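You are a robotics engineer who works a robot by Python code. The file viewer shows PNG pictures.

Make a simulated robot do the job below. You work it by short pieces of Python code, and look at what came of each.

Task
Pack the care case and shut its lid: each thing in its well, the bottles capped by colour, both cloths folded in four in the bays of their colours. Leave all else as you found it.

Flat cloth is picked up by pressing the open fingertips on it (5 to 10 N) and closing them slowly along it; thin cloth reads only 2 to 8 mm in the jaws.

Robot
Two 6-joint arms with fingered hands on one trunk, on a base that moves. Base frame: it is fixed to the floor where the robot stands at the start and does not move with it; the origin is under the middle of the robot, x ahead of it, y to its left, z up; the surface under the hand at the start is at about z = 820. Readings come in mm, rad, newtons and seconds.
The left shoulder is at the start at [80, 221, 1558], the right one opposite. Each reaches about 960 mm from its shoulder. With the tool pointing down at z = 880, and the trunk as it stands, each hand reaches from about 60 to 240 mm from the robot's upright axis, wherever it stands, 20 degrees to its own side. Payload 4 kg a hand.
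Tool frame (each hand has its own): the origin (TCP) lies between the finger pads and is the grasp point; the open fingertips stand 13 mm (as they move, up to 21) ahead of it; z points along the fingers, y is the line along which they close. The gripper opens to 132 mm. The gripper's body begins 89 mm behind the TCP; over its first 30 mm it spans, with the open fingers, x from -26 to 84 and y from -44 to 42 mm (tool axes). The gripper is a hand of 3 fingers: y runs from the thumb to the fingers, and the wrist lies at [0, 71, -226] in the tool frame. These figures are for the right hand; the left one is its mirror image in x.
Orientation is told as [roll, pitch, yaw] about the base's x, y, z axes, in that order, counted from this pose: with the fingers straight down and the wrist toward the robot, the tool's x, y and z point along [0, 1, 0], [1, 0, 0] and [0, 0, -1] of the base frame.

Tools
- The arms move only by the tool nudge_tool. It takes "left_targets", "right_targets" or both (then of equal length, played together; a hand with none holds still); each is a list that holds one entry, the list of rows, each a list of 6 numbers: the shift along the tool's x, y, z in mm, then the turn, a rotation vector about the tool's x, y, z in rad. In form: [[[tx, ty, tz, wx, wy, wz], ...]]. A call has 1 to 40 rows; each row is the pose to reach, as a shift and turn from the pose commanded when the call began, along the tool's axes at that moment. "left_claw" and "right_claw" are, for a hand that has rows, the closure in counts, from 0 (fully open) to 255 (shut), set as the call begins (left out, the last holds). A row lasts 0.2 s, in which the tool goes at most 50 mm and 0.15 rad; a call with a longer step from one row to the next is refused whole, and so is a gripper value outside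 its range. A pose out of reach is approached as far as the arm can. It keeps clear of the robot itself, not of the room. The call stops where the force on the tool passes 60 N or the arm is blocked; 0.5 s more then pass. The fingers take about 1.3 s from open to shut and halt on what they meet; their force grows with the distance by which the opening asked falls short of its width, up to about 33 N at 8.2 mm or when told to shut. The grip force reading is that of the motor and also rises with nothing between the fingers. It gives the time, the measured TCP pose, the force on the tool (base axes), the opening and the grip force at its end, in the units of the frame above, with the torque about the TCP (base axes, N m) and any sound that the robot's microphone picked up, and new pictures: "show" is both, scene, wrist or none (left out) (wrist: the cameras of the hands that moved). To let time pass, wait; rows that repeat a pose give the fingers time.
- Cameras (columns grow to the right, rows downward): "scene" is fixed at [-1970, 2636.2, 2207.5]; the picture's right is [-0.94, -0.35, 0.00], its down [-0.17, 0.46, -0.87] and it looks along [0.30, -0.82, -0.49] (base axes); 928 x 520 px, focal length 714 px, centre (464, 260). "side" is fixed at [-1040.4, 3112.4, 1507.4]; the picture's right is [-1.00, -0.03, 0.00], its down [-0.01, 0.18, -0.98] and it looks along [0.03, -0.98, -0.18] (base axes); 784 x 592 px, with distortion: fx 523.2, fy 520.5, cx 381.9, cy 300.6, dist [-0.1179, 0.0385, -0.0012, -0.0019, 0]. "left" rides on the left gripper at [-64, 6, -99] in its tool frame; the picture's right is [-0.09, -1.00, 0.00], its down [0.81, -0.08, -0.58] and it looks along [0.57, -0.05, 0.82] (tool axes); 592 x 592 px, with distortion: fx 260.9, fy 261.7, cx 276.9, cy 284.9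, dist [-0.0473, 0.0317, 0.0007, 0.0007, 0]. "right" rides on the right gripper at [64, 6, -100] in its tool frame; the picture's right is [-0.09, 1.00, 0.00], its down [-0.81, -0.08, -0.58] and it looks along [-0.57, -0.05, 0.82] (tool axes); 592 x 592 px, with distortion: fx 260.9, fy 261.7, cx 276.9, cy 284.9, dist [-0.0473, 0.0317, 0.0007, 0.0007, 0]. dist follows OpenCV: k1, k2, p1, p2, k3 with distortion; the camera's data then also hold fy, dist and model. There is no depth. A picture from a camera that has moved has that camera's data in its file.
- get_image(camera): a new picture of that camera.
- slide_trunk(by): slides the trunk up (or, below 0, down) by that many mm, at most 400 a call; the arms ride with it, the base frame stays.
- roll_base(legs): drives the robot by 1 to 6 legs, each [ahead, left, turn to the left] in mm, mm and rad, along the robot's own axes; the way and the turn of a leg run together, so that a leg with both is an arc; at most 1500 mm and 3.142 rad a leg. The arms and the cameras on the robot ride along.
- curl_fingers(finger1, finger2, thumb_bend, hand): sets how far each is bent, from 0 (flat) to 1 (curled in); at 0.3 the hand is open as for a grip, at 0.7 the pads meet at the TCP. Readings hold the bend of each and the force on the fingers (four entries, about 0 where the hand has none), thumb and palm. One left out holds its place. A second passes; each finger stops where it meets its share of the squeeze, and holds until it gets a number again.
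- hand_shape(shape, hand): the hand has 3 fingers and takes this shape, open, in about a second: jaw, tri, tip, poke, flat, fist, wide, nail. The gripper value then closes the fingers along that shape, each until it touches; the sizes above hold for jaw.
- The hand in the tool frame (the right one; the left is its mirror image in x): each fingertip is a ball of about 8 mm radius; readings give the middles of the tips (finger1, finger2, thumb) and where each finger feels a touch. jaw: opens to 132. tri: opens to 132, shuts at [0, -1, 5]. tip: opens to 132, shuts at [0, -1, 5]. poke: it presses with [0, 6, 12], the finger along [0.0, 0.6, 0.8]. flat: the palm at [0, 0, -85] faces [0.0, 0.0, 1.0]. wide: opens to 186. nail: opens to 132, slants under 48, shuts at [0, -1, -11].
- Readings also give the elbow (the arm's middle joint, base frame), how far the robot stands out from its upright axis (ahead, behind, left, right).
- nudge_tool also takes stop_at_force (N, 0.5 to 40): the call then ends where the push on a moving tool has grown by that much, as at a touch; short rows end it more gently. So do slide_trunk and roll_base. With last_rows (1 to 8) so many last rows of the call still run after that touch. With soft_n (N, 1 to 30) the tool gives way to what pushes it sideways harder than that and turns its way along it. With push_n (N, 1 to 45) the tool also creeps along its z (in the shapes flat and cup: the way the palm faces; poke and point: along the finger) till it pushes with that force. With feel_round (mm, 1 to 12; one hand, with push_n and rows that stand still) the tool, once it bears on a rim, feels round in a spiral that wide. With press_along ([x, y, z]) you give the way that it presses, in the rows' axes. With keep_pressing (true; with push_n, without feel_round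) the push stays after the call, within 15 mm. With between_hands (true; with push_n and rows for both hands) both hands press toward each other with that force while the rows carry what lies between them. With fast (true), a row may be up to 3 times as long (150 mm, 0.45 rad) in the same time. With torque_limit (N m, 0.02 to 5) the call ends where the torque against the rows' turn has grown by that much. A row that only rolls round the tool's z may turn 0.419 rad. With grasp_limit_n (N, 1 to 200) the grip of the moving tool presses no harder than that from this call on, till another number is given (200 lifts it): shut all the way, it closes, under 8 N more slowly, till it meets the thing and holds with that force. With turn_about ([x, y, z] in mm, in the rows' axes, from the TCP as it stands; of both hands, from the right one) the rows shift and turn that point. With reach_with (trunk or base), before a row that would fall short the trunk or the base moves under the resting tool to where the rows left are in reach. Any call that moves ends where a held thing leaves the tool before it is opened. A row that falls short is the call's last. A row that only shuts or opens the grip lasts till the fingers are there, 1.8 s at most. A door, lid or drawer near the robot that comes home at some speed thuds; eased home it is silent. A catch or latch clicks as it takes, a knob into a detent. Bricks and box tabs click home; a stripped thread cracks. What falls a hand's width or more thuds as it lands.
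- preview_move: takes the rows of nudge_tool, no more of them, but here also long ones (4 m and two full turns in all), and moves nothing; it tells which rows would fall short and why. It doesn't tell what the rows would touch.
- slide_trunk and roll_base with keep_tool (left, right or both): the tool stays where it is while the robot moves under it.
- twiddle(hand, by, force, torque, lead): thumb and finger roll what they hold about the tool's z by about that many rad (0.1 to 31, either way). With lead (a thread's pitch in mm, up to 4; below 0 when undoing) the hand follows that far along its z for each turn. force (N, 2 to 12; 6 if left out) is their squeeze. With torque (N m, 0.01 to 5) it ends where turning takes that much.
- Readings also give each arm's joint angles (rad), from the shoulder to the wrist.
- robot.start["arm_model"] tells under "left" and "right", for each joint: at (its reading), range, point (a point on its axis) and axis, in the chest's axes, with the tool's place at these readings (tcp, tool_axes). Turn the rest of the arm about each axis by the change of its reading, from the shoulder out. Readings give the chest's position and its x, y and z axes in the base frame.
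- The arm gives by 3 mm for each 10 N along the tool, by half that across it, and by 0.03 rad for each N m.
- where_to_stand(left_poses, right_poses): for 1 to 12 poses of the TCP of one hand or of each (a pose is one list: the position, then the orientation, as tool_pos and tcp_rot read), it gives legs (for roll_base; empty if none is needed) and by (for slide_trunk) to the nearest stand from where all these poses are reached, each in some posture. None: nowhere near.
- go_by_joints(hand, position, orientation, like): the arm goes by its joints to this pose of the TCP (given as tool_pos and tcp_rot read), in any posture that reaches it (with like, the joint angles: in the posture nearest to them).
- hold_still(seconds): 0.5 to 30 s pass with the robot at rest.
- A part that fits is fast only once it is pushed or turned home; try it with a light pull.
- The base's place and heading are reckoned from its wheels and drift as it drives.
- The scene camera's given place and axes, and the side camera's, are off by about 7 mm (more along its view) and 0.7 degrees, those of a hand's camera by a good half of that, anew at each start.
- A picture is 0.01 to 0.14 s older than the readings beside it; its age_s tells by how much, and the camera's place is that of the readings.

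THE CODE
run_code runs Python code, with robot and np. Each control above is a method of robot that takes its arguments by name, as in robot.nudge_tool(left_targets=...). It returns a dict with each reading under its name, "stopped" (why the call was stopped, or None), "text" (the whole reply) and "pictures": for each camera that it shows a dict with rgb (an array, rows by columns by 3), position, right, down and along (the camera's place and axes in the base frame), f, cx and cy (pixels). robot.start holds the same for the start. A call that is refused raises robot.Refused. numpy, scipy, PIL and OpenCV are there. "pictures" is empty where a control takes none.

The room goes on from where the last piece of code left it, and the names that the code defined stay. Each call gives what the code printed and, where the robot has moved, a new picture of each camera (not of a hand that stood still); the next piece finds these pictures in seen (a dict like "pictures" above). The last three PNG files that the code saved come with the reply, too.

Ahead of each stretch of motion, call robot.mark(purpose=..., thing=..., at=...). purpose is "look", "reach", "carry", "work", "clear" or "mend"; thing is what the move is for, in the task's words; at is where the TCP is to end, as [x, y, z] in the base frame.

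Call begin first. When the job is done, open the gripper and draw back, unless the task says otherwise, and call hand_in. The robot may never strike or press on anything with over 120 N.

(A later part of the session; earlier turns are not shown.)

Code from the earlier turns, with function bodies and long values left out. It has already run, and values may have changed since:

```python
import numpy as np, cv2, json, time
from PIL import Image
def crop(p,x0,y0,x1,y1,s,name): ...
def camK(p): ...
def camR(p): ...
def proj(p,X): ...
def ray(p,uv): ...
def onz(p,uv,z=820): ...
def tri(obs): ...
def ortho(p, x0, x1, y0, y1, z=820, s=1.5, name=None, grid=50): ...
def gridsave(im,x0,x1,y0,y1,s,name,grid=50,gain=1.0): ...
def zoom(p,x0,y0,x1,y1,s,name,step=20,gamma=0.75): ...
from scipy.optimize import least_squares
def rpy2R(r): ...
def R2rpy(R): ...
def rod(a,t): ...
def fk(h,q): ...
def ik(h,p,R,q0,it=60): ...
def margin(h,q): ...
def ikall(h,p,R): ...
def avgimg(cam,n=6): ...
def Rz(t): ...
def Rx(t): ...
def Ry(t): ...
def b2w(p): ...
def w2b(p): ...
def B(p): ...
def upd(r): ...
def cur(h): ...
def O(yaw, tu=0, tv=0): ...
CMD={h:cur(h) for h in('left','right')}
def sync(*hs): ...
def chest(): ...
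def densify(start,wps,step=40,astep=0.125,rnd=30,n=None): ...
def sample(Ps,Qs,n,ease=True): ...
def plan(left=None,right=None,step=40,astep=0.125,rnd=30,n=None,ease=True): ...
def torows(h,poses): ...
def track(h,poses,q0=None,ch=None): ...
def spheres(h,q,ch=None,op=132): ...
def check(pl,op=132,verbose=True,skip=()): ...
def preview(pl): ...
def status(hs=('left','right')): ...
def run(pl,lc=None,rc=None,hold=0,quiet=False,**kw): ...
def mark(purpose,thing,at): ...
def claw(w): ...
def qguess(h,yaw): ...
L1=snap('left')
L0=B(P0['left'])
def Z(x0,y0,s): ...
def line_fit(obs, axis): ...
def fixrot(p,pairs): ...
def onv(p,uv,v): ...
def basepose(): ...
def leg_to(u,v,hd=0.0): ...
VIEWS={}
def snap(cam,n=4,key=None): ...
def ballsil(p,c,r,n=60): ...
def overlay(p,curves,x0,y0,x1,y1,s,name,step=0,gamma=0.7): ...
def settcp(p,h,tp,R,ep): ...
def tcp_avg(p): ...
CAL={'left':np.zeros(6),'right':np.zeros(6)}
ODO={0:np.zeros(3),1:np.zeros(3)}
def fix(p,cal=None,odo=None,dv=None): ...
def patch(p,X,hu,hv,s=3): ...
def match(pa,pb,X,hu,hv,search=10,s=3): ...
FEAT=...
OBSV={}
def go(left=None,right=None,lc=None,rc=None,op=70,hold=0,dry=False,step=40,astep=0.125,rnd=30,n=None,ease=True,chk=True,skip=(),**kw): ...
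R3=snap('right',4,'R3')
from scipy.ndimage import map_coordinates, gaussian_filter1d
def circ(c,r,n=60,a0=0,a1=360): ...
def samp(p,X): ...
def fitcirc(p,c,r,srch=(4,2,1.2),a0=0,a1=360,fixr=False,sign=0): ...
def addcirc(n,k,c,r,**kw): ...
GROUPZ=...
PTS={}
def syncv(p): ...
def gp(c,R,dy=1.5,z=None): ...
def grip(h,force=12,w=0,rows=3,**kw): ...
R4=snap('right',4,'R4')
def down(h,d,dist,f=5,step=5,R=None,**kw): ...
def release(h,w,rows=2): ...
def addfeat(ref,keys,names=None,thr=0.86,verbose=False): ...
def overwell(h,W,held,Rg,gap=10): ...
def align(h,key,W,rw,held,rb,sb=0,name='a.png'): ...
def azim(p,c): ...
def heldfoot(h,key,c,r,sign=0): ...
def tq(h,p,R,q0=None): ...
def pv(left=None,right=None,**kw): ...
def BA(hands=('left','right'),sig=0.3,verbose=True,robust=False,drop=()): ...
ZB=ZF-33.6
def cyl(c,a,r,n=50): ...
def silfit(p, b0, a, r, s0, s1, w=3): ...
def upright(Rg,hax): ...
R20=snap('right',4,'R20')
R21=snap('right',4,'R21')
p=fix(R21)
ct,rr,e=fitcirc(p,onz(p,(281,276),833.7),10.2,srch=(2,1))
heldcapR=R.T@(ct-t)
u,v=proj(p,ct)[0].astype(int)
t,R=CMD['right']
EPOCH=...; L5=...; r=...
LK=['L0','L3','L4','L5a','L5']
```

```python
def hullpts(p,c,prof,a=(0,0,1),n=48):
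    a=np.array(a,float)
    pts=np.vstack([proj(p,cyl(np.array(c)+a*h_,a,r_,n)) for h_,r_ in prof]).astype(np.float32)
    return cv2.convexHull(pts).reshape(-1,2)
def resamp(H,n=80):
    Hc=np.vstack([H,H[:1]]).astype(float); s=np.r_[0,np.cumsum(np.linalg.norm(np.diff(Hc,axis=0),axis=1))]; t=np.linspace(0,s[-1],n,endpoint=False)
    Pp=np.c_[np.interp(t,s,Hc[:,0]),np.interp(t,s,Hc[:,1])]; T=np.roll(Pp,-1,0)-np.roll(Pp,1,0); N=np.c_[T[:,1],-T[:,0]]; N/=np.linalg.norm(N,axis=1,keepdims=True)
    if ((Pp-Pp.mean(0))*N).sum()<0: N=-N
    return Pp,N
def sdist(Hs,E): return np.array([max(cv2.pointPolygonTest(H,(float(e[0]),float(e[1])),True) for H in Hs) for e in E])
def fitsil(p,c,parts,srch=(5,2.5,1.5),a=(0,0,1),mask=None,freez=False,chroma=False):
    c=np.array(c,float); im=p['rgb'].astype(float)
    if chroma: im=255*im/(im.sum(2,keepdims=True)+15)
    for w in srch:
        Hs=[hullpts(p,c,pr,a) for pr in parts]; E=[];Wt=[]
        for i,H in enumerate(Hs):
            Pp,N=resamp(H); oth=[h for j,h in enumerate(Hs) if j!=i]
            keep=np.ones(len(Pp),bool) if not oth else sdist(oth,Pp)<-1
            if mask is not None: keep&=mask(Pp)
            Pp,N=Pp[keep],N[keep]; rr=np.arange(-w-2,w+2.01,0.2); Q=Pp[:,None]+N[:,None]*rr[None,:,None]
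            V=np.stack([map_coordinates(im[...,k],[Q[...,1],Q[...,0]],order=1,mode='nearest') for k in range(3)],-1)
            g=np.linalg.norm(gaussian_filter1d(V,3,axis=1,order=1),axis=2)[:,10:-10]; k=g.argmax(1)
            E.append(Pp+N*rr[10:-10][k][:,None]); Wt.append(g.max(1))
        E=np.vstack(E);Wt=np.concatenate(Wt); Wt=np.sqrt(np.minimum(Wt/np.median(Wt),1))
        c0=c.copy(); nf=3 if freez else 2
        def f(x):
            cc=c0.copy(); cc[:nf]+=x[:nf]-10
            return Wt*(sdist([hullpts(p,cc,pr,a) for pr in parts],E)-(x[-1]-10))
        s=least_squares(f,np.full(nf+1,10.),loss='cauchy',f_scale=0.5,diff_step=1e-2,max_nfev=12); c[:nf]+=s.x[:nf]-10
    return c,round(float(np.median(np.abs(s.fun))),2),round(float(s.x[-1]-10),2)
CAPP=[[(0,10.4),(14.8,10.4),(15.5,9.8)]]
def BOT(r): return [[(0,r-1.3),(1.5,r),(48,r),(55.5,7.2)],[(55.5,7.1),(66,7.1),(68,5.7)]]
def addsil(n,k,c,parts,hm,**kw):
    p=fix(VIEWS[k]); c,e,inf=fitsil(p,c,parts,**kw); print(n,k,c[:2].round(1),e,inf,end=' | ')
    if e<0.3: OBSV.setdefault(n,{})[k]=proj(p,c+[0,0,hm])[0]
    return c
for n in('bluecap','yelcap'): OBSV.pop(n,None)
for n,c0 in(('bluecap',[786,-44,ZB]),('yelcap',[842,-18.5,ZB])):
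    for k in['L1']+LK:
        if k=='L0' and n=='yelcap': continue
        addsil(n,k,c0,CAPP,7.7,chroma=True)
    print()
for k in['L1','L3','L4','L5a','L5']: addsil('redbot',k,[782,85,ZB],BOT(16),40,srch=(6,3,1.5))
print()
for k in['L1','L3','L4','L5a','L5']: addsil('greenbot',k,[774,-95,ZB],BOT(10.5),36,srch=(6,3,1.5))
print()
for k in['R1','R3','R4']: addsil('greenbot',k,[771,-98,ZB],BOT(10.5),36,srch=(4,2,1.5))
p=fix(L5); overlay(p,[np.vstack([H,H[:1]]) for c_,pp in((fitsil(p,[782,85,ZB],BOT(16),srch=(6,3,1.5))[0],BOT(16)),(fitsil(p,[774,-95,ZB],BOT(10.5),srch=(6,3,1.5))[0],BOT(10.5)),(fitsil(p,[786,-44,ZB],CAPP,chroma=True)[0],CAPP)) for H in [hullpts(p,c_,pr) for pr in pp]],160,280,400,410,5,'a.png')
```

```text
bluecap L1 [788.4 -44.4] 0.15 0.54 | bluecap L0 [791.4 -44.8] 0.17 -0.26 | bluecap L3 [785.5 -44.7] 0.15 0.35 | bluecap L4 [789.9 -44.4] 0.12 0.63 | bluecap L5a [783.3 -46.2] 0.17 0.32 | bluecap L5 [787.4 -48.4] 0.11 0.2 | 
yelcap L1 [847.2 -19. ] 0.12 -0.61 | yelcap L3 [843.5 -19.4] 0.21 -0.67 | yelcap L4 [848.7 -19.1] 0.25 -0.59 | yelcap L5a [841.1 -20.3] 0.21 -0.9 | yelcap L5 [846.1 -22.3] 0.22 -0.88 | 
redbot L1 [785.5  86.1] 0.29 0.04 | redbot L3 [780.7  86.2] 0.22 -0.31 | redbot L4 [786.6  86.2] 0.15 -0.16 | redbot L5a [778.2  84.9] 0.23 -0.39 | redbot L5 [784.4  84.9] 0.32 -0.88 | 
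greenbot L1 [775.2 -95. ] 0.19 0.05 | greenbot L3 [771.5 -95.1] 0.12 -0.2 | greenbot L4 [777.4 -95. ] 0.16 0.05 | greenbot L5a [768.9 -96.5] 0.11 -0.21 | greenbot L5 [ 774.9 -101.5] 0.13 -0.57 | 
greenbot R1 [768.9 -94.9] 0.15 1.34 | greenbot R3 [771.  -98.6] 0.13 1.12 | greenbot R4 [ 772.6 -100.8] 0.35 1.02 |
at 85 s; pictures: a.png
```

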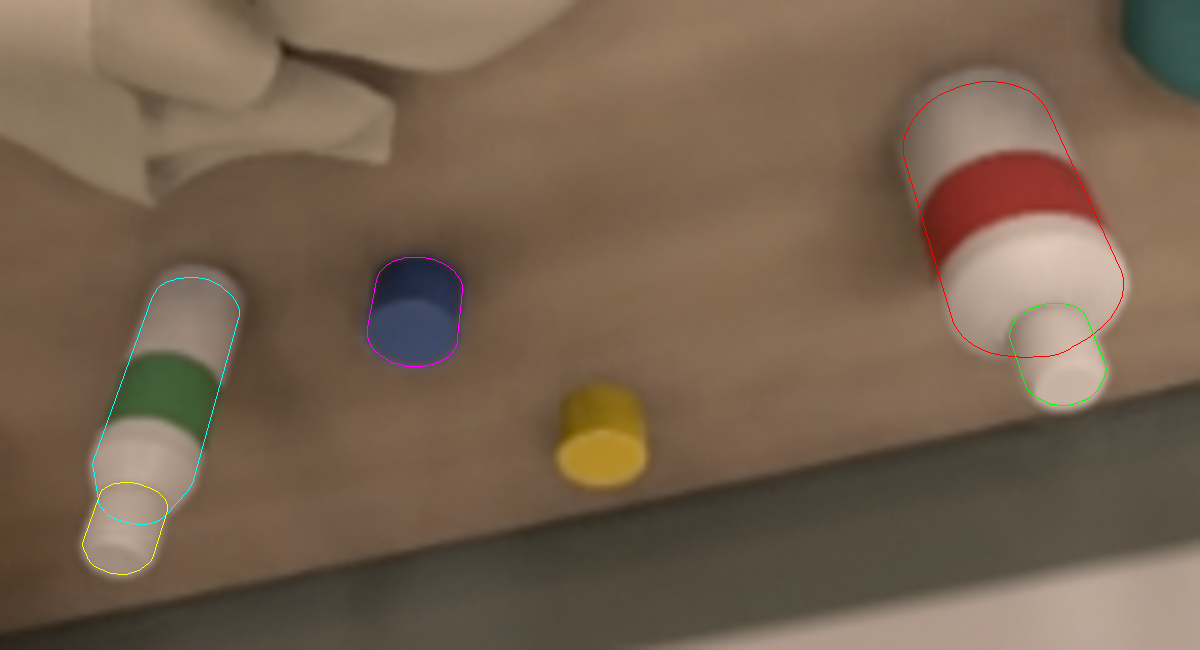

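```python
for k in('R1','R3','R4'): OBSV['greenbot'].pop(k,None)
t0=time.time(); BA(drop=('R0','R4','R5','R6','R8','R9','R11','R18')); print(time.time()-t0)
ZF=PTS['w_blue'][2]; ZB=ZF-33.6; print(ZF,ZB)
for k in['L3','L5a','L5']:
    p=fix(VIEWS[k]); print(k,fitsil(p,np.r_[PTS['redbot'][:2],ZB],BOT(16)),fitsil(p,np.r_[PTS['greenbot'][:2],ZB],BOT(10.5)))
a=Z(0,0,2.8); c_=Z(190,100,3)
print('wall',line_fit([(fix(L0),a(283,1082)),(fix(L0),a(385,1176)),(fix(L1),c_(213,984)),(fix(L1),c_(1140,620)),(fix(L5),(130,440)),(fix(L5),(420,388)),(fix(L5),(590,345)),(fix(R3),(300,516)),(fix(R4),(300,529))],1))
```

```text
L0(4) 0.11 dv0.3; L1(10) 0.18 dv0.9; L3(8) 0.10 dv0.4; L4(9) 0.14 dv0.4; L5(6) 0.14 dv0.4; L5a(8) 0.16 dv0.9; R1(16) 0.07 dv0.7; R12(5) 0.12 dv0.4; R16(3) 0.05 dv0.9; R17(2) 0.03 dv0.3; R2(14) 0.12 dv0.7; R22(8) 0.16 dv1.0; R23(6) 0.10 dv0.6; R24(5) 0.11 dv0.4; R3(8) 0.06 dv0.4
left [ 2.  -2.1  9.7  0.7  5.4  3. ] +- [0.9 1.  1.6 3.4 2.7 2.7]
right [-4.2  1.2  9.2  4.   7.1 -4.4] +- [0.6 0.5 1.  1.1 1.2 2.1]
odo {3: [0.0, 0.0, 0.0], 0: [0.8, 1.1, 1.3], 1: [0.2, -1.8, -2.2], 2: [-0.8, -0.8, -1.3]}
{'w_blue': [483.2, -197.2, 852.3], 'w_red': [483.4, -257.1, 852.3], 'w_yel': [483.6, -310.9, 852.3], 'w_green': [483.8, -360.9, 852.2], 'w_slide': [483.9, -410.8, 852.3], 'slide_in': [334.5, -268.5, 882.7], 'bluecap': [778.7, -41.5, 829.5], 'yelcap': [832.6, -16.6, 831.4], 'redbot': [770.5, 83.9, 864.6], 'greenbot': [762.8, -88.0, 859.5]}
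4.768601655960083
852.3473720550631 818.7473720550631
L3 (array([775.82,  84.72, 818.75]), 0.18, 0.35) (array([766.43, -90.23, 818.75]), 0.11, 0.22)
L5a (array([775.17,  84.34, 818.75]), 0.17, 0.29) (array([765.62, -90.5 , 818.75]), 0.11, 0.23)
L5 (array([776.7 ,  84.09, 818.75]), 0.2, 0.12) (array([767.25, -91.96, 818.75]), 0.12, 0.09)
wall (array([921.54, 830.  ]), array([  0.5,   2.1,  -0.7,   3.7,  -5. ,  -7.3,   6.2, -14.2,  14.9]))
at 85 s; pictures: none, as the robot has not moved
```

```python
import inspect
ZPRI={'bluecap':(827.2,1.0),'yelcap':(827.2,1.0),'redbot':(859.5,1.5),'greenbot':(855.5,1.5),'w_blue':(853.1,1.0)}
def BA(hands=('left','right'),sig=0.3,verbose=True,robust=False,drop=()):
    obs={n:{k:uv for k,uv in o.items() if VIEWS[k]['hand'] in hands and k not in drop} for n,o in OBSV.items()}
    obs={n:o for n,o in obs.items() if len(o)>=2}; names=list(obs); keys=sorted({k for o in obs.values() for k in o}); eps=sorted({VIEWS[k]['epoch'] for k in keys}-{EPOCH})
    X0=[tri([(fix(VIEWS[k]),uv) for k,uv in obs[n].items()])[0] if n not in PTS else PTS[n] for n in names]
    def unpack(x):
        cal={'left':x[0:6],'right':x[6:12]}; i=12; odo={EPOCH:np.zeros(3)}
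        for e in eps: odo[e]=x[i:i+3]; i+=3
        dv={k:x[i+6*j:i+6*j+6] for j,k in enumerate(keys)}; i+=6*len(keys)
        return cal,odo,dv,x[i:].reshape(-1,3)
    sc=np.array([1,1,1,1e-3,1e-3,1e-3]); II={k:[i for i,n in enumerate(names) if k in obs[n]] for k in keys}; UV={k:np.array([obs[names[i]][k] for i in II[k]]) for k in keys}
    def f(x,rep=False):
        cal,odo,dv,X=unpack(x); res=[]; out=[]
        for k in keys:
            p=VIEWS[k]; q=fix(p,cal[p['hand']]*sc,odo[p['epoch']]*[1,1,1e-3],dv[k]*sc)
            e=proj(q,X[II[k]])-UV[k]
            if rep: out.append('%s(%d) %.2f dv%.1f'%(k,len(e),np.sqrt((e**2).mean()),np.linalg.norm(dv[k][:3])))
            e=e.ravel()/sig; res.append(np.sign(e)*np.sqrt(8*np.log1p(e*e/8)) if robust else e); res.append(dv[k]/[0.6,0.6,0.6,1.3,1.3,1.3])
        for h in cal: res.append(cal[h]/[4,4,12,7,7,7])
        for e in eps: res.append(odo[e]/[6,6,12])
        for n,(z0,sz) in ZPRI.items():
            if n in names: res.append([(X[names.index(n),2]-z0)/sz])
        for g,ns in GROUPZ.items():
            z=np.array([X[names.index(n),2] for n in ns if n in names])
            if len(z): res.append((z-z.mean())/0.2)
        if rep: print('; '.join(out))
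        return np.concatenate(res)
    x0=np.r_[CAL['left']/sc,CAL['right']/sc,np.zeros(3*len(eps)+6*len(keys)),np.ravel(X0)]
    s=least_squares(f,x0,max_nfev=12); cal,odo,dv,X=unpack(s.x)
    sd=np.sqrt(np.diag(np.linalg.pinv(s.jac.T@s.jac)))
    if verbose: f(s.x,True)
    for h,o in(('left',0),('right',6)):
        if h in hands: CAL[h]=cal[h]*sc; print(h,cal[h].round(1),'+-',sd[o:o+6].round(1))
    for e in odo: ODO[e]=odo[e]*[1,1,1e-3]
    print('odo',{e:o.round(1).tolist() for e,o in odo.items()})
    for n,x in zip(names,X): PTS[n]=x
    print({n:x.round(1).tolist() for n,x in zip(names,X) if n.startswith('w_') or n not in FEAT})
BA()
ZF=PTS['w_blue'][2]; ZB=ZF-33.6; print(ZF,ZB)
rb=np.r_[PTS['redbot'][:2],ZB]
for yaw in(-100,-120,-140):
    print(yaw); go(left=[(rb+[-20,-5,125],O(yaw)),(rb+[0,0,105],O(yaw)),(rb+[0,0,44],O(yaw))],dry=True,op=54)
```

```text
L0(4) 0.10 dv0.3; L1(10) 0.17 dv1.0; L3(8) 0.10 dv0.3; L4(9) 0.14 dv0.3; L5(6) 0.14 dv0.3; L5a(8) 0.16 dv0.7; R0(9) 0.13 dv0.5; R1(17) 0.07 dv0.7; R11(5) 0.12 dv0.2; R12(5) 0.10 dv0.3; R16(3) 0.05 dv0.8; R17(2) 0.03 dv0.3; R2(14) 0.09 dv0.8; R22(8) 0.22 dv1.2; R23(6) 0.09 dv0.6; R24(5) 0.10 dv0.4; R3(8) 0.06 dv0.4; R4(3) 0.09 dv0.3; R5(4) 0.12 dv0.8; R6(10) 0.10 dv0.7; R8(4) 0.08 dv0.8; R9(1) 0.15 dv0.6
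left [ 0.9 -3.  13.4 -5.2  9.6  0.6] +- [0.8 1.  1.4 3.2 2.7 2.3]
right [-4.3  1.   9.7  4.   6.5 -5.4] +- [0.4 0.4 0.7 0.8 1.  1.6]
odo {3: [0.0, 0.0, 0.0], 0: [0.4, 1.4, 0.8], 1: [-0.3, -1.6, -2.8], 2: [-1.0, -0.8, -1.5]}
{'w_blue': [483.1, -196.9, 851.8], 'w_red': [483.2, -256.7, 851.8], 'w_yel': [483.5, -310.7, 851.7], 'w_green': [483.7, -360.6, 851.7], 'w_slide': [483.9, -410.5, 851.7], 'slide_in': [334.3, -268.3, 882.1], 'redcap': [370.7, -432.4, 833.7], 'bluecap': [778.8, -41.4, 826.8], 'yelcap': [833.9, -16.7, 827.5], 'redbot': [771.0, 84.3, 860.3], 'greenbot': [763.5, -88.2, 856.5]}
851.8247924400704 818.2247924400704
-100
left 8 rows; ikerr 0.000 margin 0.35 dq 0.13 qend [-0.07  0.45  1.03 -0.7  -1.43 -1.59] {'bench': (30, 'fing', 7), 'backwall': (68, 'wrist', 5)}
 arm-arm (298, 'upper', 'upper', 0)
-120
left 8 rows; ikerr 0.000 margin 0.40 dq 0.11 qend [-0.06  0.37  1.15 -0.65 -1.24 -1.91] {'bench': (30, 'fing', 7), 'backwall': (69, 'body', 5)}
 arm-arm (298, 'upper', 'upper', 0)
-140
left 8 rows; ikerr 0.000 margin 0.43 dq 0.12 qend [-0.03  0.31  1.24 -0.51 -1.05 -2.27] {'bench': (30, 'fing', 7), 'backwall': (69, 'body', 5)}
 arm-arm (298, 'upper', 'upper', 0)
at 85 s; pictures: scene, side
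```

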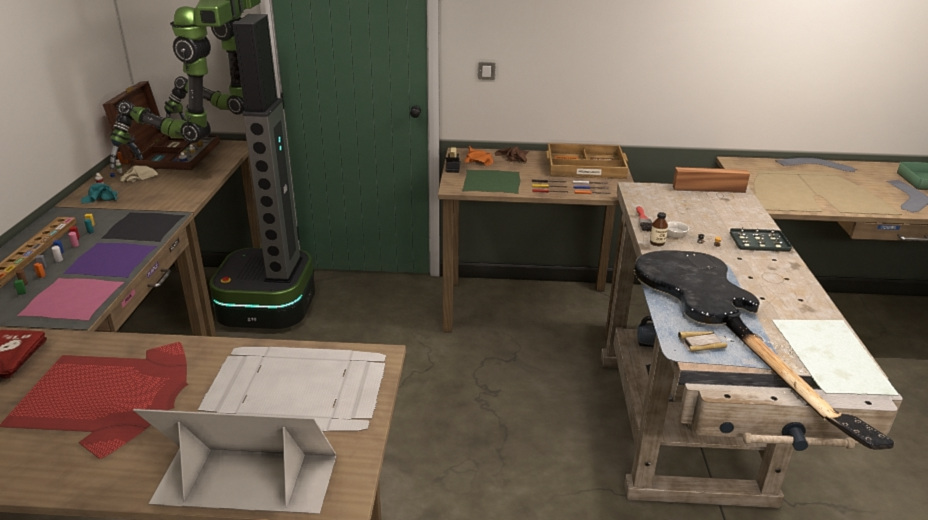

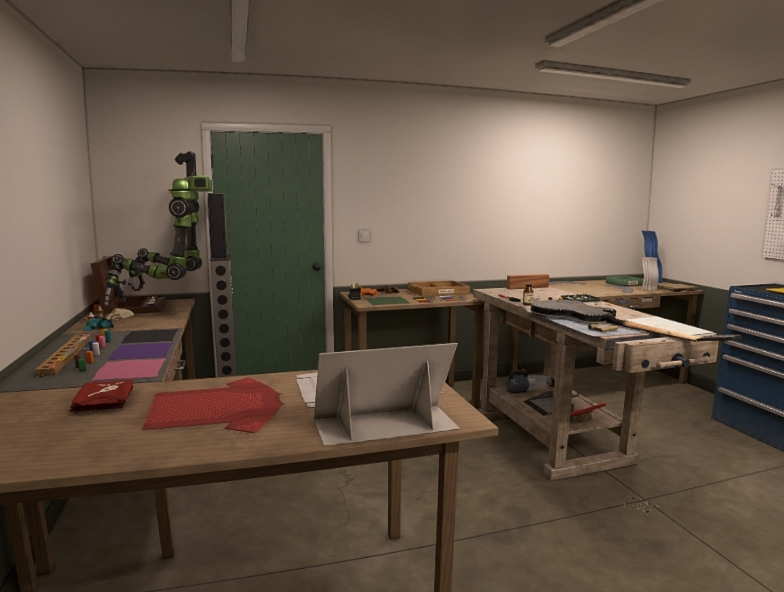

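```python
ims=[]
for k in('L5','R2','R6'):
    p=fix(VIEWS[k]); t,R=p['tcpc']; ims.append(np.array(overlay(p,[ballsil(p,t+R@x,8) for x in p['tips']],40,200,520,330,2.4,'t.png')))
Image.fromarray(np.vstack(ims)).save('a.png')
import os; os.remove('t.png')
syncv(L5); Rg=O(-150)
mark('reach','the polish bottle',rb+[0,0,105])
go(left=[(rb+[-25,-5,122],O(-145)),(rb+[0,0,105],Rg)],lc=claw(52),op=54)
L6=snap('left',4,'L6'); p=fix(L6); print(fitsil(p,rb,BOT(16)))
```

```text
left 8 rows; ikerr 0.000 margin 0.42 dq 0.10 qend [-0.01  0.28  1.46 -0.37 -1.14 -2.56] {'backwall': (68, 'fing', 7)}
 arm-arm (298, 'upper', 'upper', 0)
  > left joints allow a turn about the tool's z of: [0.349, -1.745]
left pos [770.8  86.6 922.3] rpy [   0.1   -0.1 -149.9] F [-0.1 -0.2 -0.2] M [-0.01  0.03  0.01] w 50.6 gf 0.0 dcmd [-0.2  2.3 -0.9]
(array([773.62,  84.67, 818.22]), 0.31, 0.5)
at 87 s; pictures: scene, left, side, a.png
```

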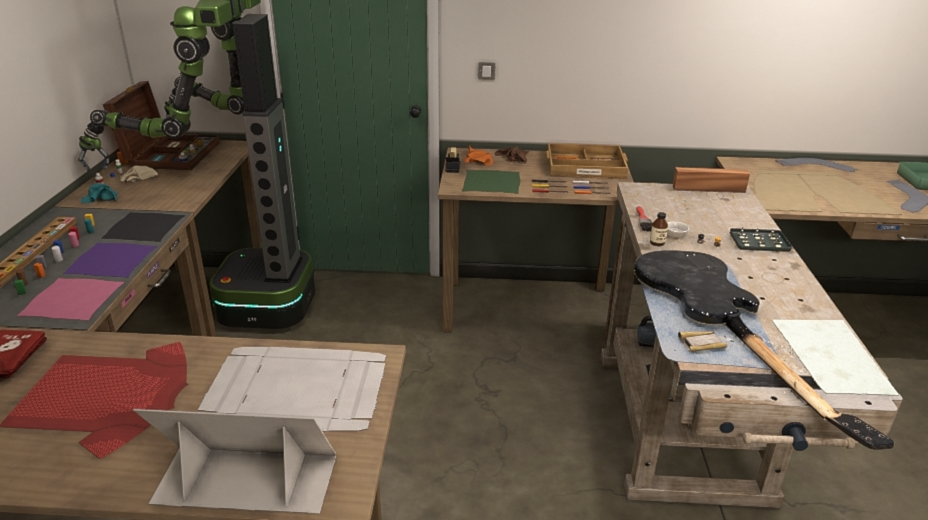

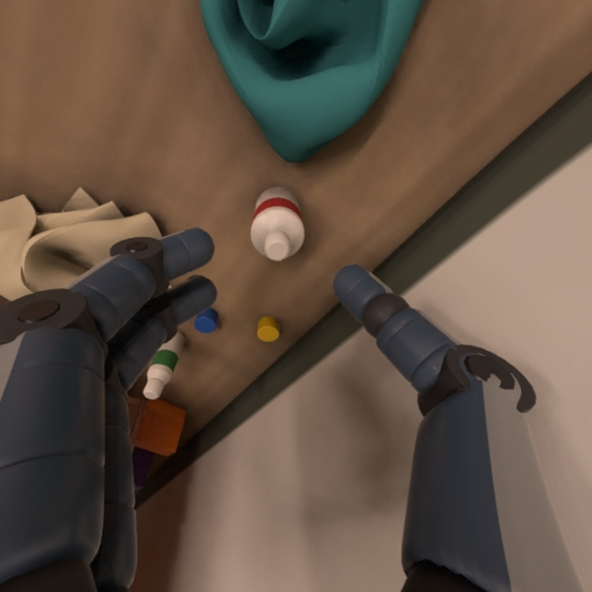

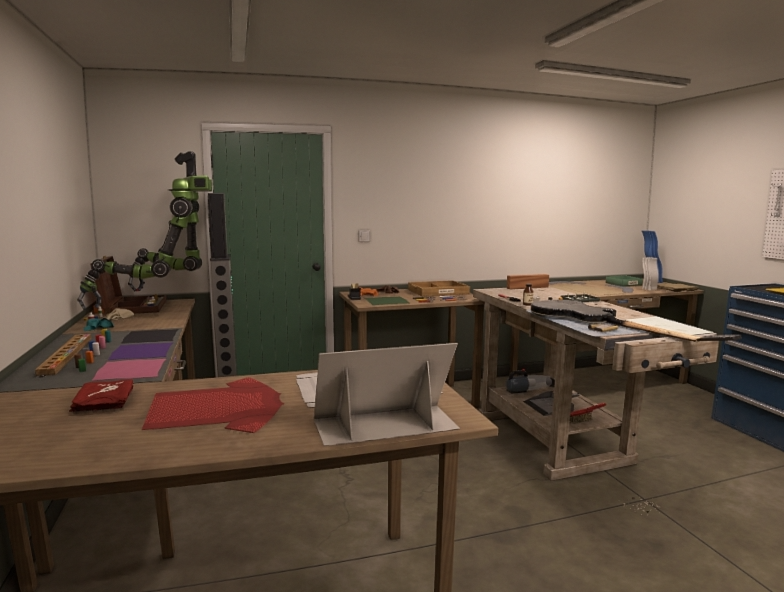

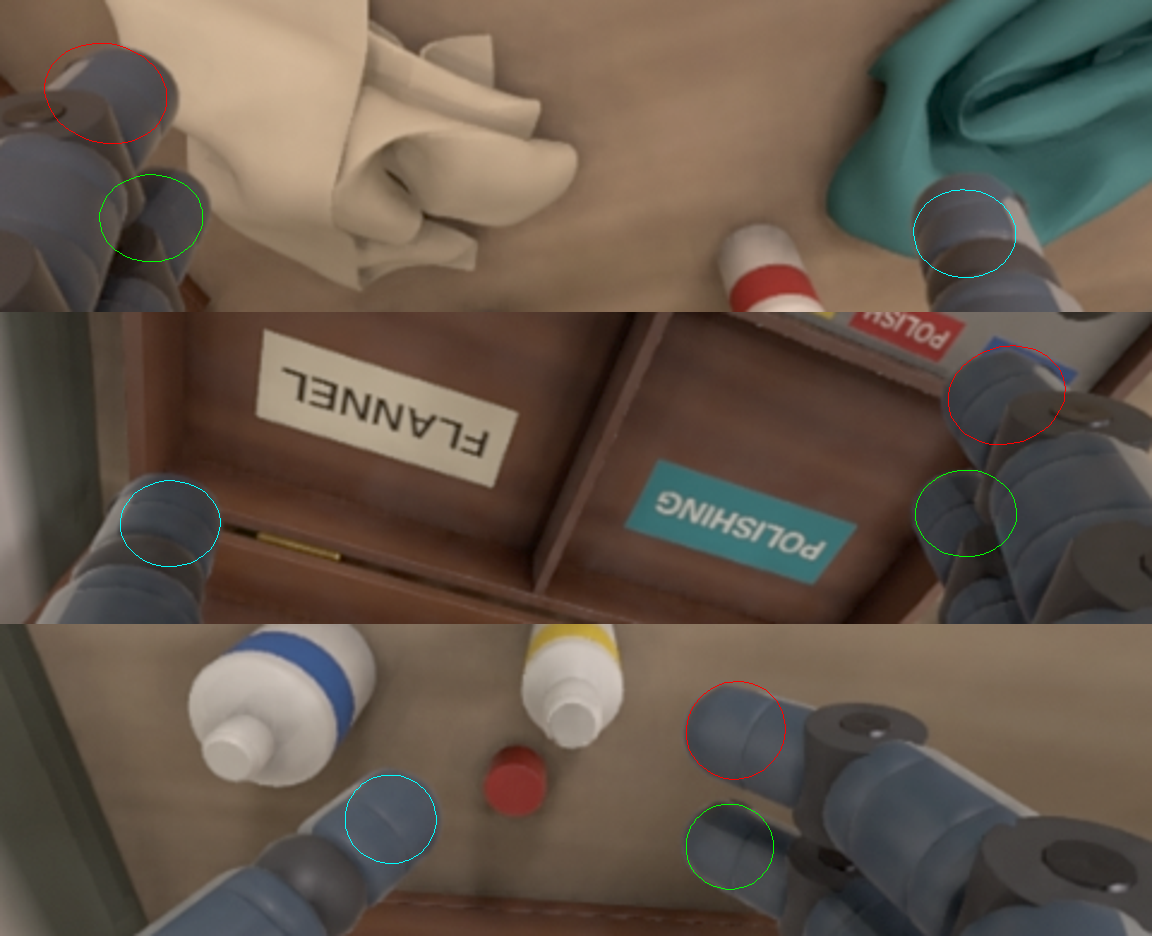

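```python
p=fix(L5); t,R=p['tcpc']; TIPOBS=[('L5',x,proj(p,t+R@x)[0]+d_) for x,d_ in zip(L5['tips'],([3,0.3],[2,-2.5],[0.5,-4.5]))]
src=inspect.getsource(BA) if False else None
def BA(hands=('left','right'),sig=0.3,verbose=True,drop=()):
    obs={n:{k:uv for k,uv in o.items() if VIEWS[k]['hand'] in hands and k not in drop} for n,o in OBSV.items()}
    obs={n:o for n,o in obs.items() if len(o)>=2}; names=list(obs); keys=sorted({k for o in obs.values() for k in o}); eps=sorted({VIEWS[k]['epoch'] for k in keys}-{EPOCH})
    X0=[tri([(fix(VIEWS[k]),uv) for k,uv in obs[n].items()])[0] if n not in PTS else PTS[n] for n in names]
    def unpack(x):
        cal={'left':x[0:6],'right':x[6:12]}; i=12; odo={EPOCH:np.zeros(3)}
        for e in eps: odo[e]=x[i:i+3]; i+=3
        dv={k:x[i+6*j:i+6*j+6] for j,k in enumerate(keys)}; i+=6*len(keys)
        return cal,odo,dv,x[i:].reshape(-1,3)
    sc=np.array([1,1,1,1e-3,1e-3,1e-3]); II={k:[i for i,n in enumerate(names) if k in obs[n]] for k in keys}; UV={k:np.array([obs[names[i]][k] for i in II[k]]) for k in keys}
    def f(x,rep=False):
        cal,odo,dv,X=unpack(x); res=[]; out=[]
        for k in keys:
            p=VIEWS[k]; q=fix(p,cal[p['hand']]*sc,odo[p['epoch']]*[1,1,1e-3],dv[k]*sc)
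            e=proj(q,X[II[k]])-UV[k]
            if rep and np.sqrt((e**2).mean())>0.2: out.append('%s(%d) %.2f dv%.1f'%(k,len(e),np.sqrt((e**2).mean()),np.linalg.norm(dv[k][:3])))
            res.append(e.ravel()/sig); res.append(dv[k]/[0.6,0.6,0.6,1.3,1.3,1.3])
            for kk,xt,uv in TIPOBS:
                if kk==k:
                    e=proj(q,q['tcpc'][0]+q['tcpc'][1]@xt)[0]-uv; res.append(e/1.0)
                    if rep: out.append('tip '+str(e.round(1)))
        for h in cal: res.append(cal[h]/[4,4,12,7,7,7])
        for e in eps: res.append(odo[e]/[6,6,12])
        for n,(z0,sz) in ZPRI.items():
            if n in names: res.append([(X[names.index(n),2]-z0)/sz])
        for g,ns in GROUPZ.items():
            z=np.array([X[names.index(n),2] for n in ns if n in names])
            if len(z): res.append((z-z.mean())/0.2)
        if rep: print('; '.join(out))
        return np.concatenate(res)
    x0=np.r_[CAL['left']/sc,CAL['right']/sc,np.zeros(3*len(eps)+6*len(keys)),np.ravel(X0)]
    s=least_squares(f,x0,max_nfev=10); cal,odo,dv,X=unpack(s.x)
    sd=np.sqrt(np.diag(np.linalg.pinv(s.jac.T@s.jac)))
    if verbose: f(s.x,True)
    for h,o in(('left',0),('right',6)):
        if h in hands: CAL[h]=cal[h]*sc; print(h,cal[h].round(1),'+-',sd[o:o+6].round(1))
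    for e in odo: ODO[e]=odo[e]*[1,1,1e-3]
    for n,x in zip(names,X): PTS[n]=x
    print({n:x.round(1).tolist() for n,x in zip(names,X) if n.startswith('w_') or n not in FEAT})
addsil('redbot','L6',rb,BOT(16),40); addsil('yelcap','L6',np.r_[PTS['yelcap'][:2],ZB],CAPP,7.7,chroma=True); addsil('greenbot','L6',np.r_[PTS['greenbot'][:2],ZB],BOT(10.5),36); print()
addfeat('L1',['L6'],['cc2'],verbose=True,thr=0.9); print()
BA(); ZF=PTS['w_blue'][2]; ZB=ZF-33.6
p=fix(L6); print(fitsil(p,rb,BOT(16)))
zoom(L6,110,300,300,540,4.5,'a.png',gamma=0.55)
```

```text
redbot L6 [773.6  84.7] 0.31 0.5 | yelcap L6 [834.6 -17.7] 0.29 -0.29 | greenbot L6 [765.5 -89.2] 0.18 0.07 | 
cc2 L6 0.97 [ 0.27 -0.75] | 
tip [-0.2 -1.9]; tip [0.4 0.8]; tip [-0.6  1.5]; R22(8) 0.23 dv1.2
left [ 1.5 -2.3 12.  -1.7  7.6  2.5] +- [0.3 0.5 0.4 2.  1.7 1.8]
right [-4.3  1.   9.9  4.   6.6 -5.5] +- [0.4 0.4 0.7 0.8 1.  1.6]
{'w_blue': [482.9, -197.2, 851.7], 'w_red': [483.1, -256.9, 851.7], 'w_yel': [483.4, -310.9, 851.7], 'w_green': [483.6, -360.7, 851.6], 'w_slide': [483.7, -410.6, 851.6], 'slide_in': [334.3, -268.5, 882.0], 'redcap': [370.6, -432.5, 833.6], 'bluecap': [779.1, -42.0, 827.1], 'yelcap': [834.2, -17.4, 828.0], 'redbot': [771.8, 83.8, 860.9], 'greenbot': [765.1, -89.9, 855.3]}
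(array([773.79,  83.75, 818.22]), 0.31, 0.22)
at 87 s; pictures: a.png
```

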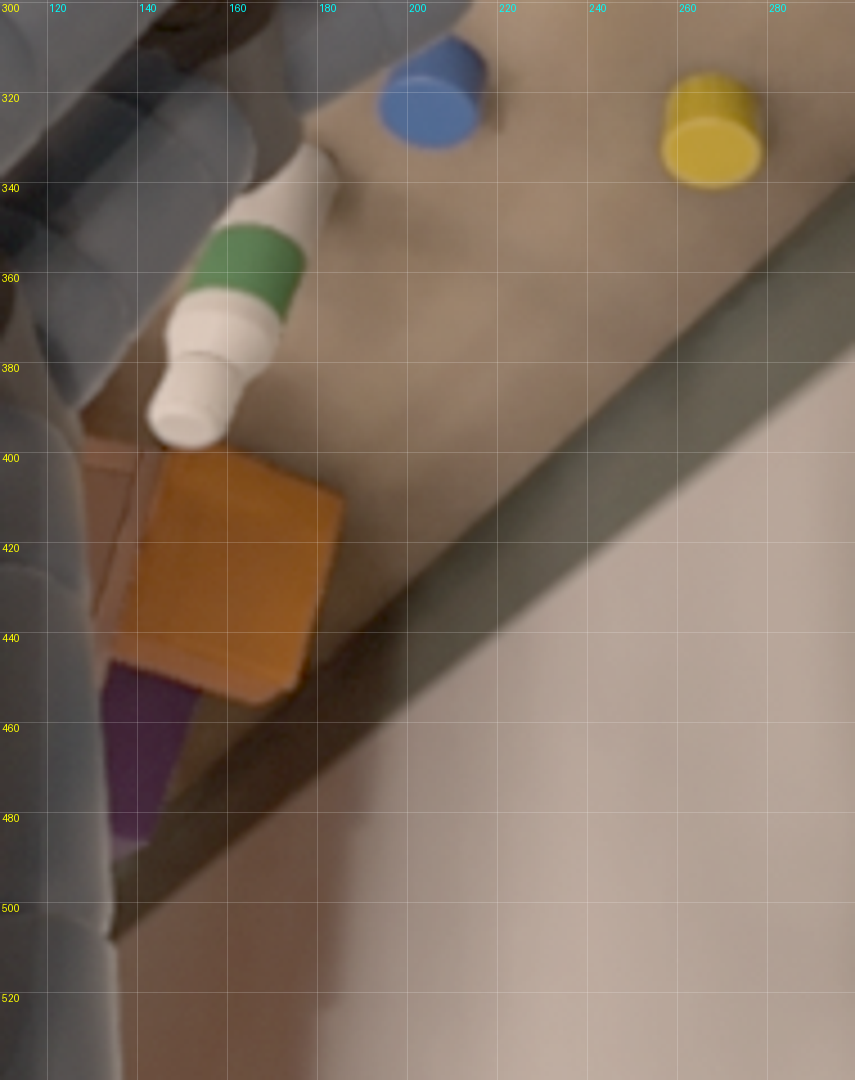

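```python
syncv(L6); rb=np.array([773.3,83.8,ZB]); g=gp(rb,Rg,1.0,860)
mark('reach','the polish bottle',g)
go(left=[(g+[0,0,36],Rg),(g,Rg)],step=20,rnd=10,chk=False)
grip('left',14,rows=4)
held=heldfoot('left','L7',rb+[0,0,1.5],16)
p=fix(VIEWS['L7']); t,R=p['tcpc']; cb=t+R@held-[0,0,1.5]; held=R.T@(cb-t)
overlay(p,[np.vstack([H,H[:1]]) for H in [hullpts(p,cb,pr) for pr in BOT(16)]]+[proj(p,circ(cb+[0,0,48],16))],210,195,350,365,5,'a.png')
```

```text
> left joints allow a turn about the tool's z of: [0.349, -2.094]
left pos [774.5  83.2 860.3] rpy [   0.1    0.1 -149.9] F [ 0.6 -0.6 -0.9] M [ 0.   -0.02 -0.01] w 51.4 gf 0.0 dcmd [ 0.3 -1.1  0.3]
  > left joints allow a turn about the tool's z of: [0.349, -2.094]
left pos [774.4  83.3 860.1] rpy [   0.1    0.1 -149.9] F [0.7 0.1 0.4] M [-0.01 -0.02 -0.02] w 25.0 gf 11.4 dcmd [ 0.2 -1.   0.1]
tips [[-12.0, 21.1, 5.0], [12.5, 19.1, 4.8], [0.3, -20.3, 3.5]] [5.3, 4.6, 0.1, 0.0, 9.8, 0.1]
foot [774.12  82.48 819.64] 0.1 held [ 0.35  0.74 41.16]
at 90 s; pictures: scene, left, side, a.png
```

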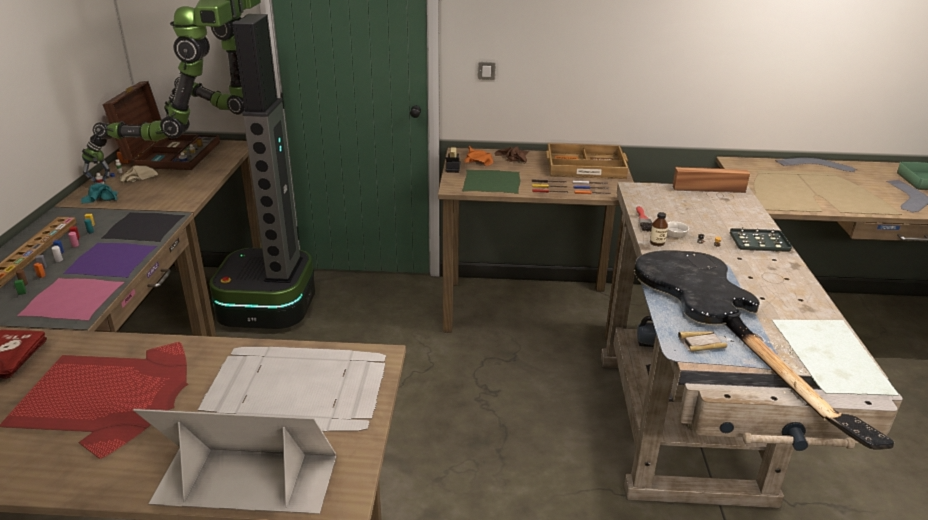

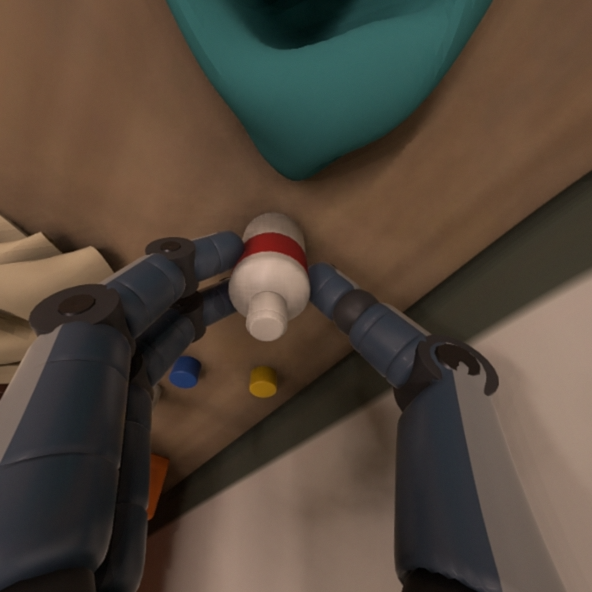

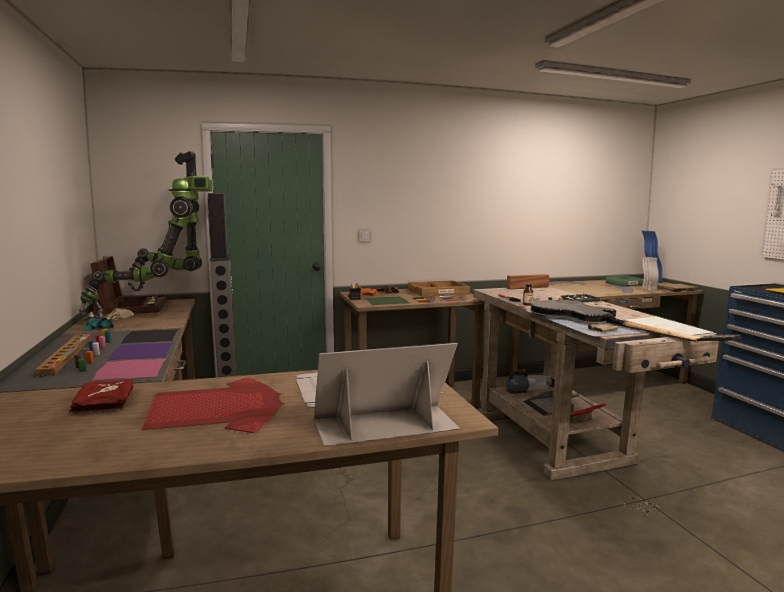

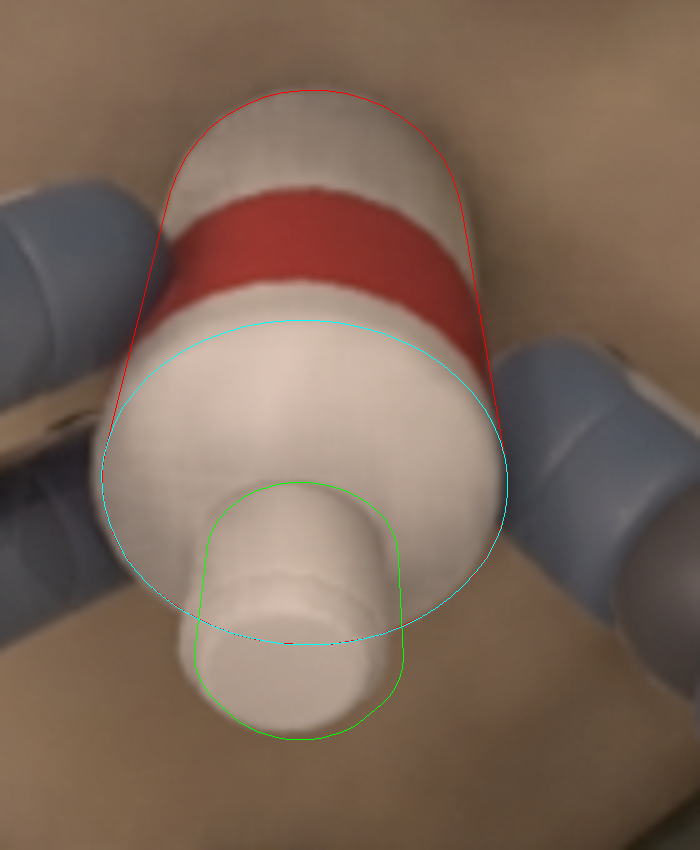

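```python
def align(h,key,W,rw,held,rb,sb=0,name='a.png',ch=1.5):
    q=snap(h,4,key); p=fix(q); t,R=p['tcpc']; cb0=t+R@held+[0,0,ch]
    az=azim(p,W)
    cw,_,e=fitcirc(p,W,rw,a0=az-70,a1=az+70,srch=(3,1),fixr=True,sign=1)
    cb,_,e2=fitcirc(p,cb0,rb,a0=az-70,a1=az+70,srch=(1.5,0.8),fixr=True,sign=sb)
    print('well',cw,round(e,2),'(model',W,') foot',cb,round(e2,2),'(expected',cb0,') delta',(cw-cb)[:2])
    u,v=proj(p,cb)[0].astype(int)
    if name: overlay(p,[proj(p,circ(cw,rw)),proj(p,circ(cb,rb))],u-60,v-50,u+60,v+60,4,name)
    syncv(q); return np.r_[(cw-cb)[:2],0],cb[2]-ch
t,R=CMD['left']; W=PTS['w_red']; Rg=O(-165); tgt=overwell('left',W,held,Rg,11)
mark('carry','the polish bottle',tgt)
r=go(left=[(t+[-3,0,75],R),([620,-40,962],O(-158)),(tgt+[12,6,52],Rg),(tgt,Rg)],op=36)
if r and not r['stopped']: d,zb=align('left','L8',W,17,held,16,-1)
```

```text
left 17 rows; ikerr 0.000 margin 0.38 dq 0.11 qend [-1.05 -0.01  1.77 -0.67 -1.55 -1.89] {'bench': (50, 'fing', 0), 'backwall': (66, 'body', 0), 'case': (29, 'fing', 16)}
 arm-arm (53, 'wrist', 'fore', 16)
  > left joints allow a turn about the tool's z of: [1.047, -0.698]
left pos [ 482.6 -255.5  904.3] rpy [   0.     0.2 -165. ] F [-0.2 -0.4 -0.5] M [0.   0.   0.03] w 24.5 gf 13.8 dcmd [-1.1  0.8 -1.1]
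well [ 483.75 -257.76  851.72] 0.04 (model [ 483.07 -256.91  851.72] ) foot [ 482.82 -256.14  863.93] 0.01 (expected [ 482.48 -256.33  863.93] ) delta [ 0.93 -1.61]
at 94 s; pictures: scene, left, side, a.png
```

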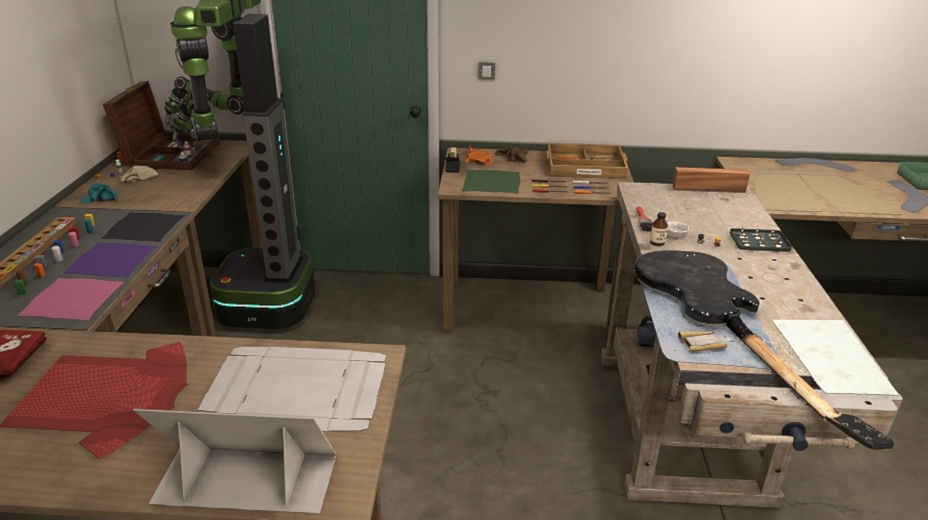

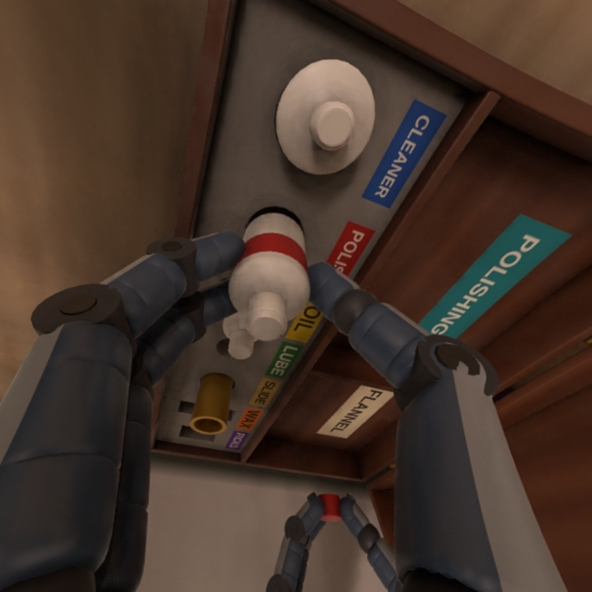

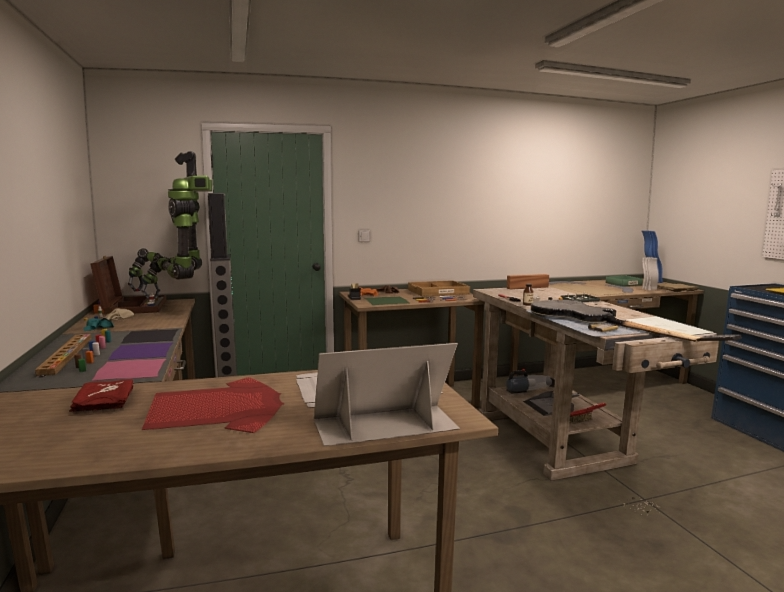

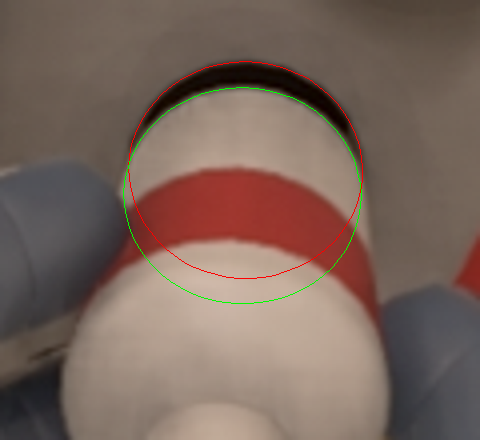

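```python
mark('carry','the polish bottle',CMD['left'][0]+d-[0,0,36])
r=down('left',d,zb-(ZB+8)+3,f=4,step=4.5)
z=cur('left')[0][2]-held[2]; print('foot z',z-ZB)
L9=snap('left',4,'L9')
if z-ZB<14:
    mark('clear','the polish bottle',CMD['left'][0]+[0,0,60]); release('left',42)
    t,R=CMD['left']; gb=np.r_[PTS['greenbot'][:2],ZB]; Rg=O(-165)
    mark('reach','the lube bottle',gb+[0,0,105])
    go(left=[(t+[0,0,66],R),([600,-110,950],Rg),(gb+[-20,5,125],Rg),(gb+[0,0,105],Rg)],op=42)
    L10=snap('left',4,'L10'); print(fitsil(fix(L10),gb,BOT(10.5)))
p=fix(L9); t,R=cur('right'); c=t+R@heldcapR; u,v=proj(p,c)[0].astype(int)
overlay(p,[proj(p,circ(c,10.4)),proj(p,circ(c-[0,0,15.5],10.4))],u-30,max(v-40,0),u+30,min(v+20,592),10,'a.png')
```

```text
STOPPED: stopped in row 9 (left hand): the force on the tool changed by as much as was asked; the commanded pose now lies on the row's line, as far along as the tool got
  > left joints allow a turn about the tool's z of: [1.047, -0.873] | stopped in row 9 (left hand): the force on the tool changed by as much as was asked; the commanded pose now lies on the row's line, as far along as the tool got
left pos [ 483.7 -257.4  868.7] rpy [   0.     0.1 -165. ] F [ 0.5 -1.2  0.9] M [-0.01  0.03  0.04] w 24.7 gf 14.0 dcmd [0. 0. 0.]
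foot z 7.8944361650034125
  > left joints allow a turn about the tool's z of: [1.047, -0.873]
left 13 rows; ikerr 0.000 margin 0.42 dq 0.12 qend [-0.33  0.32  1.41 -0.4  -1.15 -2.49] {'bench': (58, 'fing', 0), 'backwall': (71, 'fing', 12), 'case': (15, 'fing', 0), 'lid1': (32, 'fing', 12), 'lid2': (5, 'wrist', 12)}
 arm-arm (52, 'wrist', 'fore', 0)
  > left joints allow a turn about the tool's z of: [0.349, -1.745]
left pos [764.3 -90.3 922.5] rpy [   0.     0.1 -165.1] F [-0.   0.5  1.2] M [-0.04 -0.01  0.  ] w 42.5 gf 0.1 dcmd [-0.8 -0.4 -0.6]
(array([764.98, -89.59, 818.14]), 0.36, 0.47)
at 101 s; pictures: scene, left, side, a.png
```

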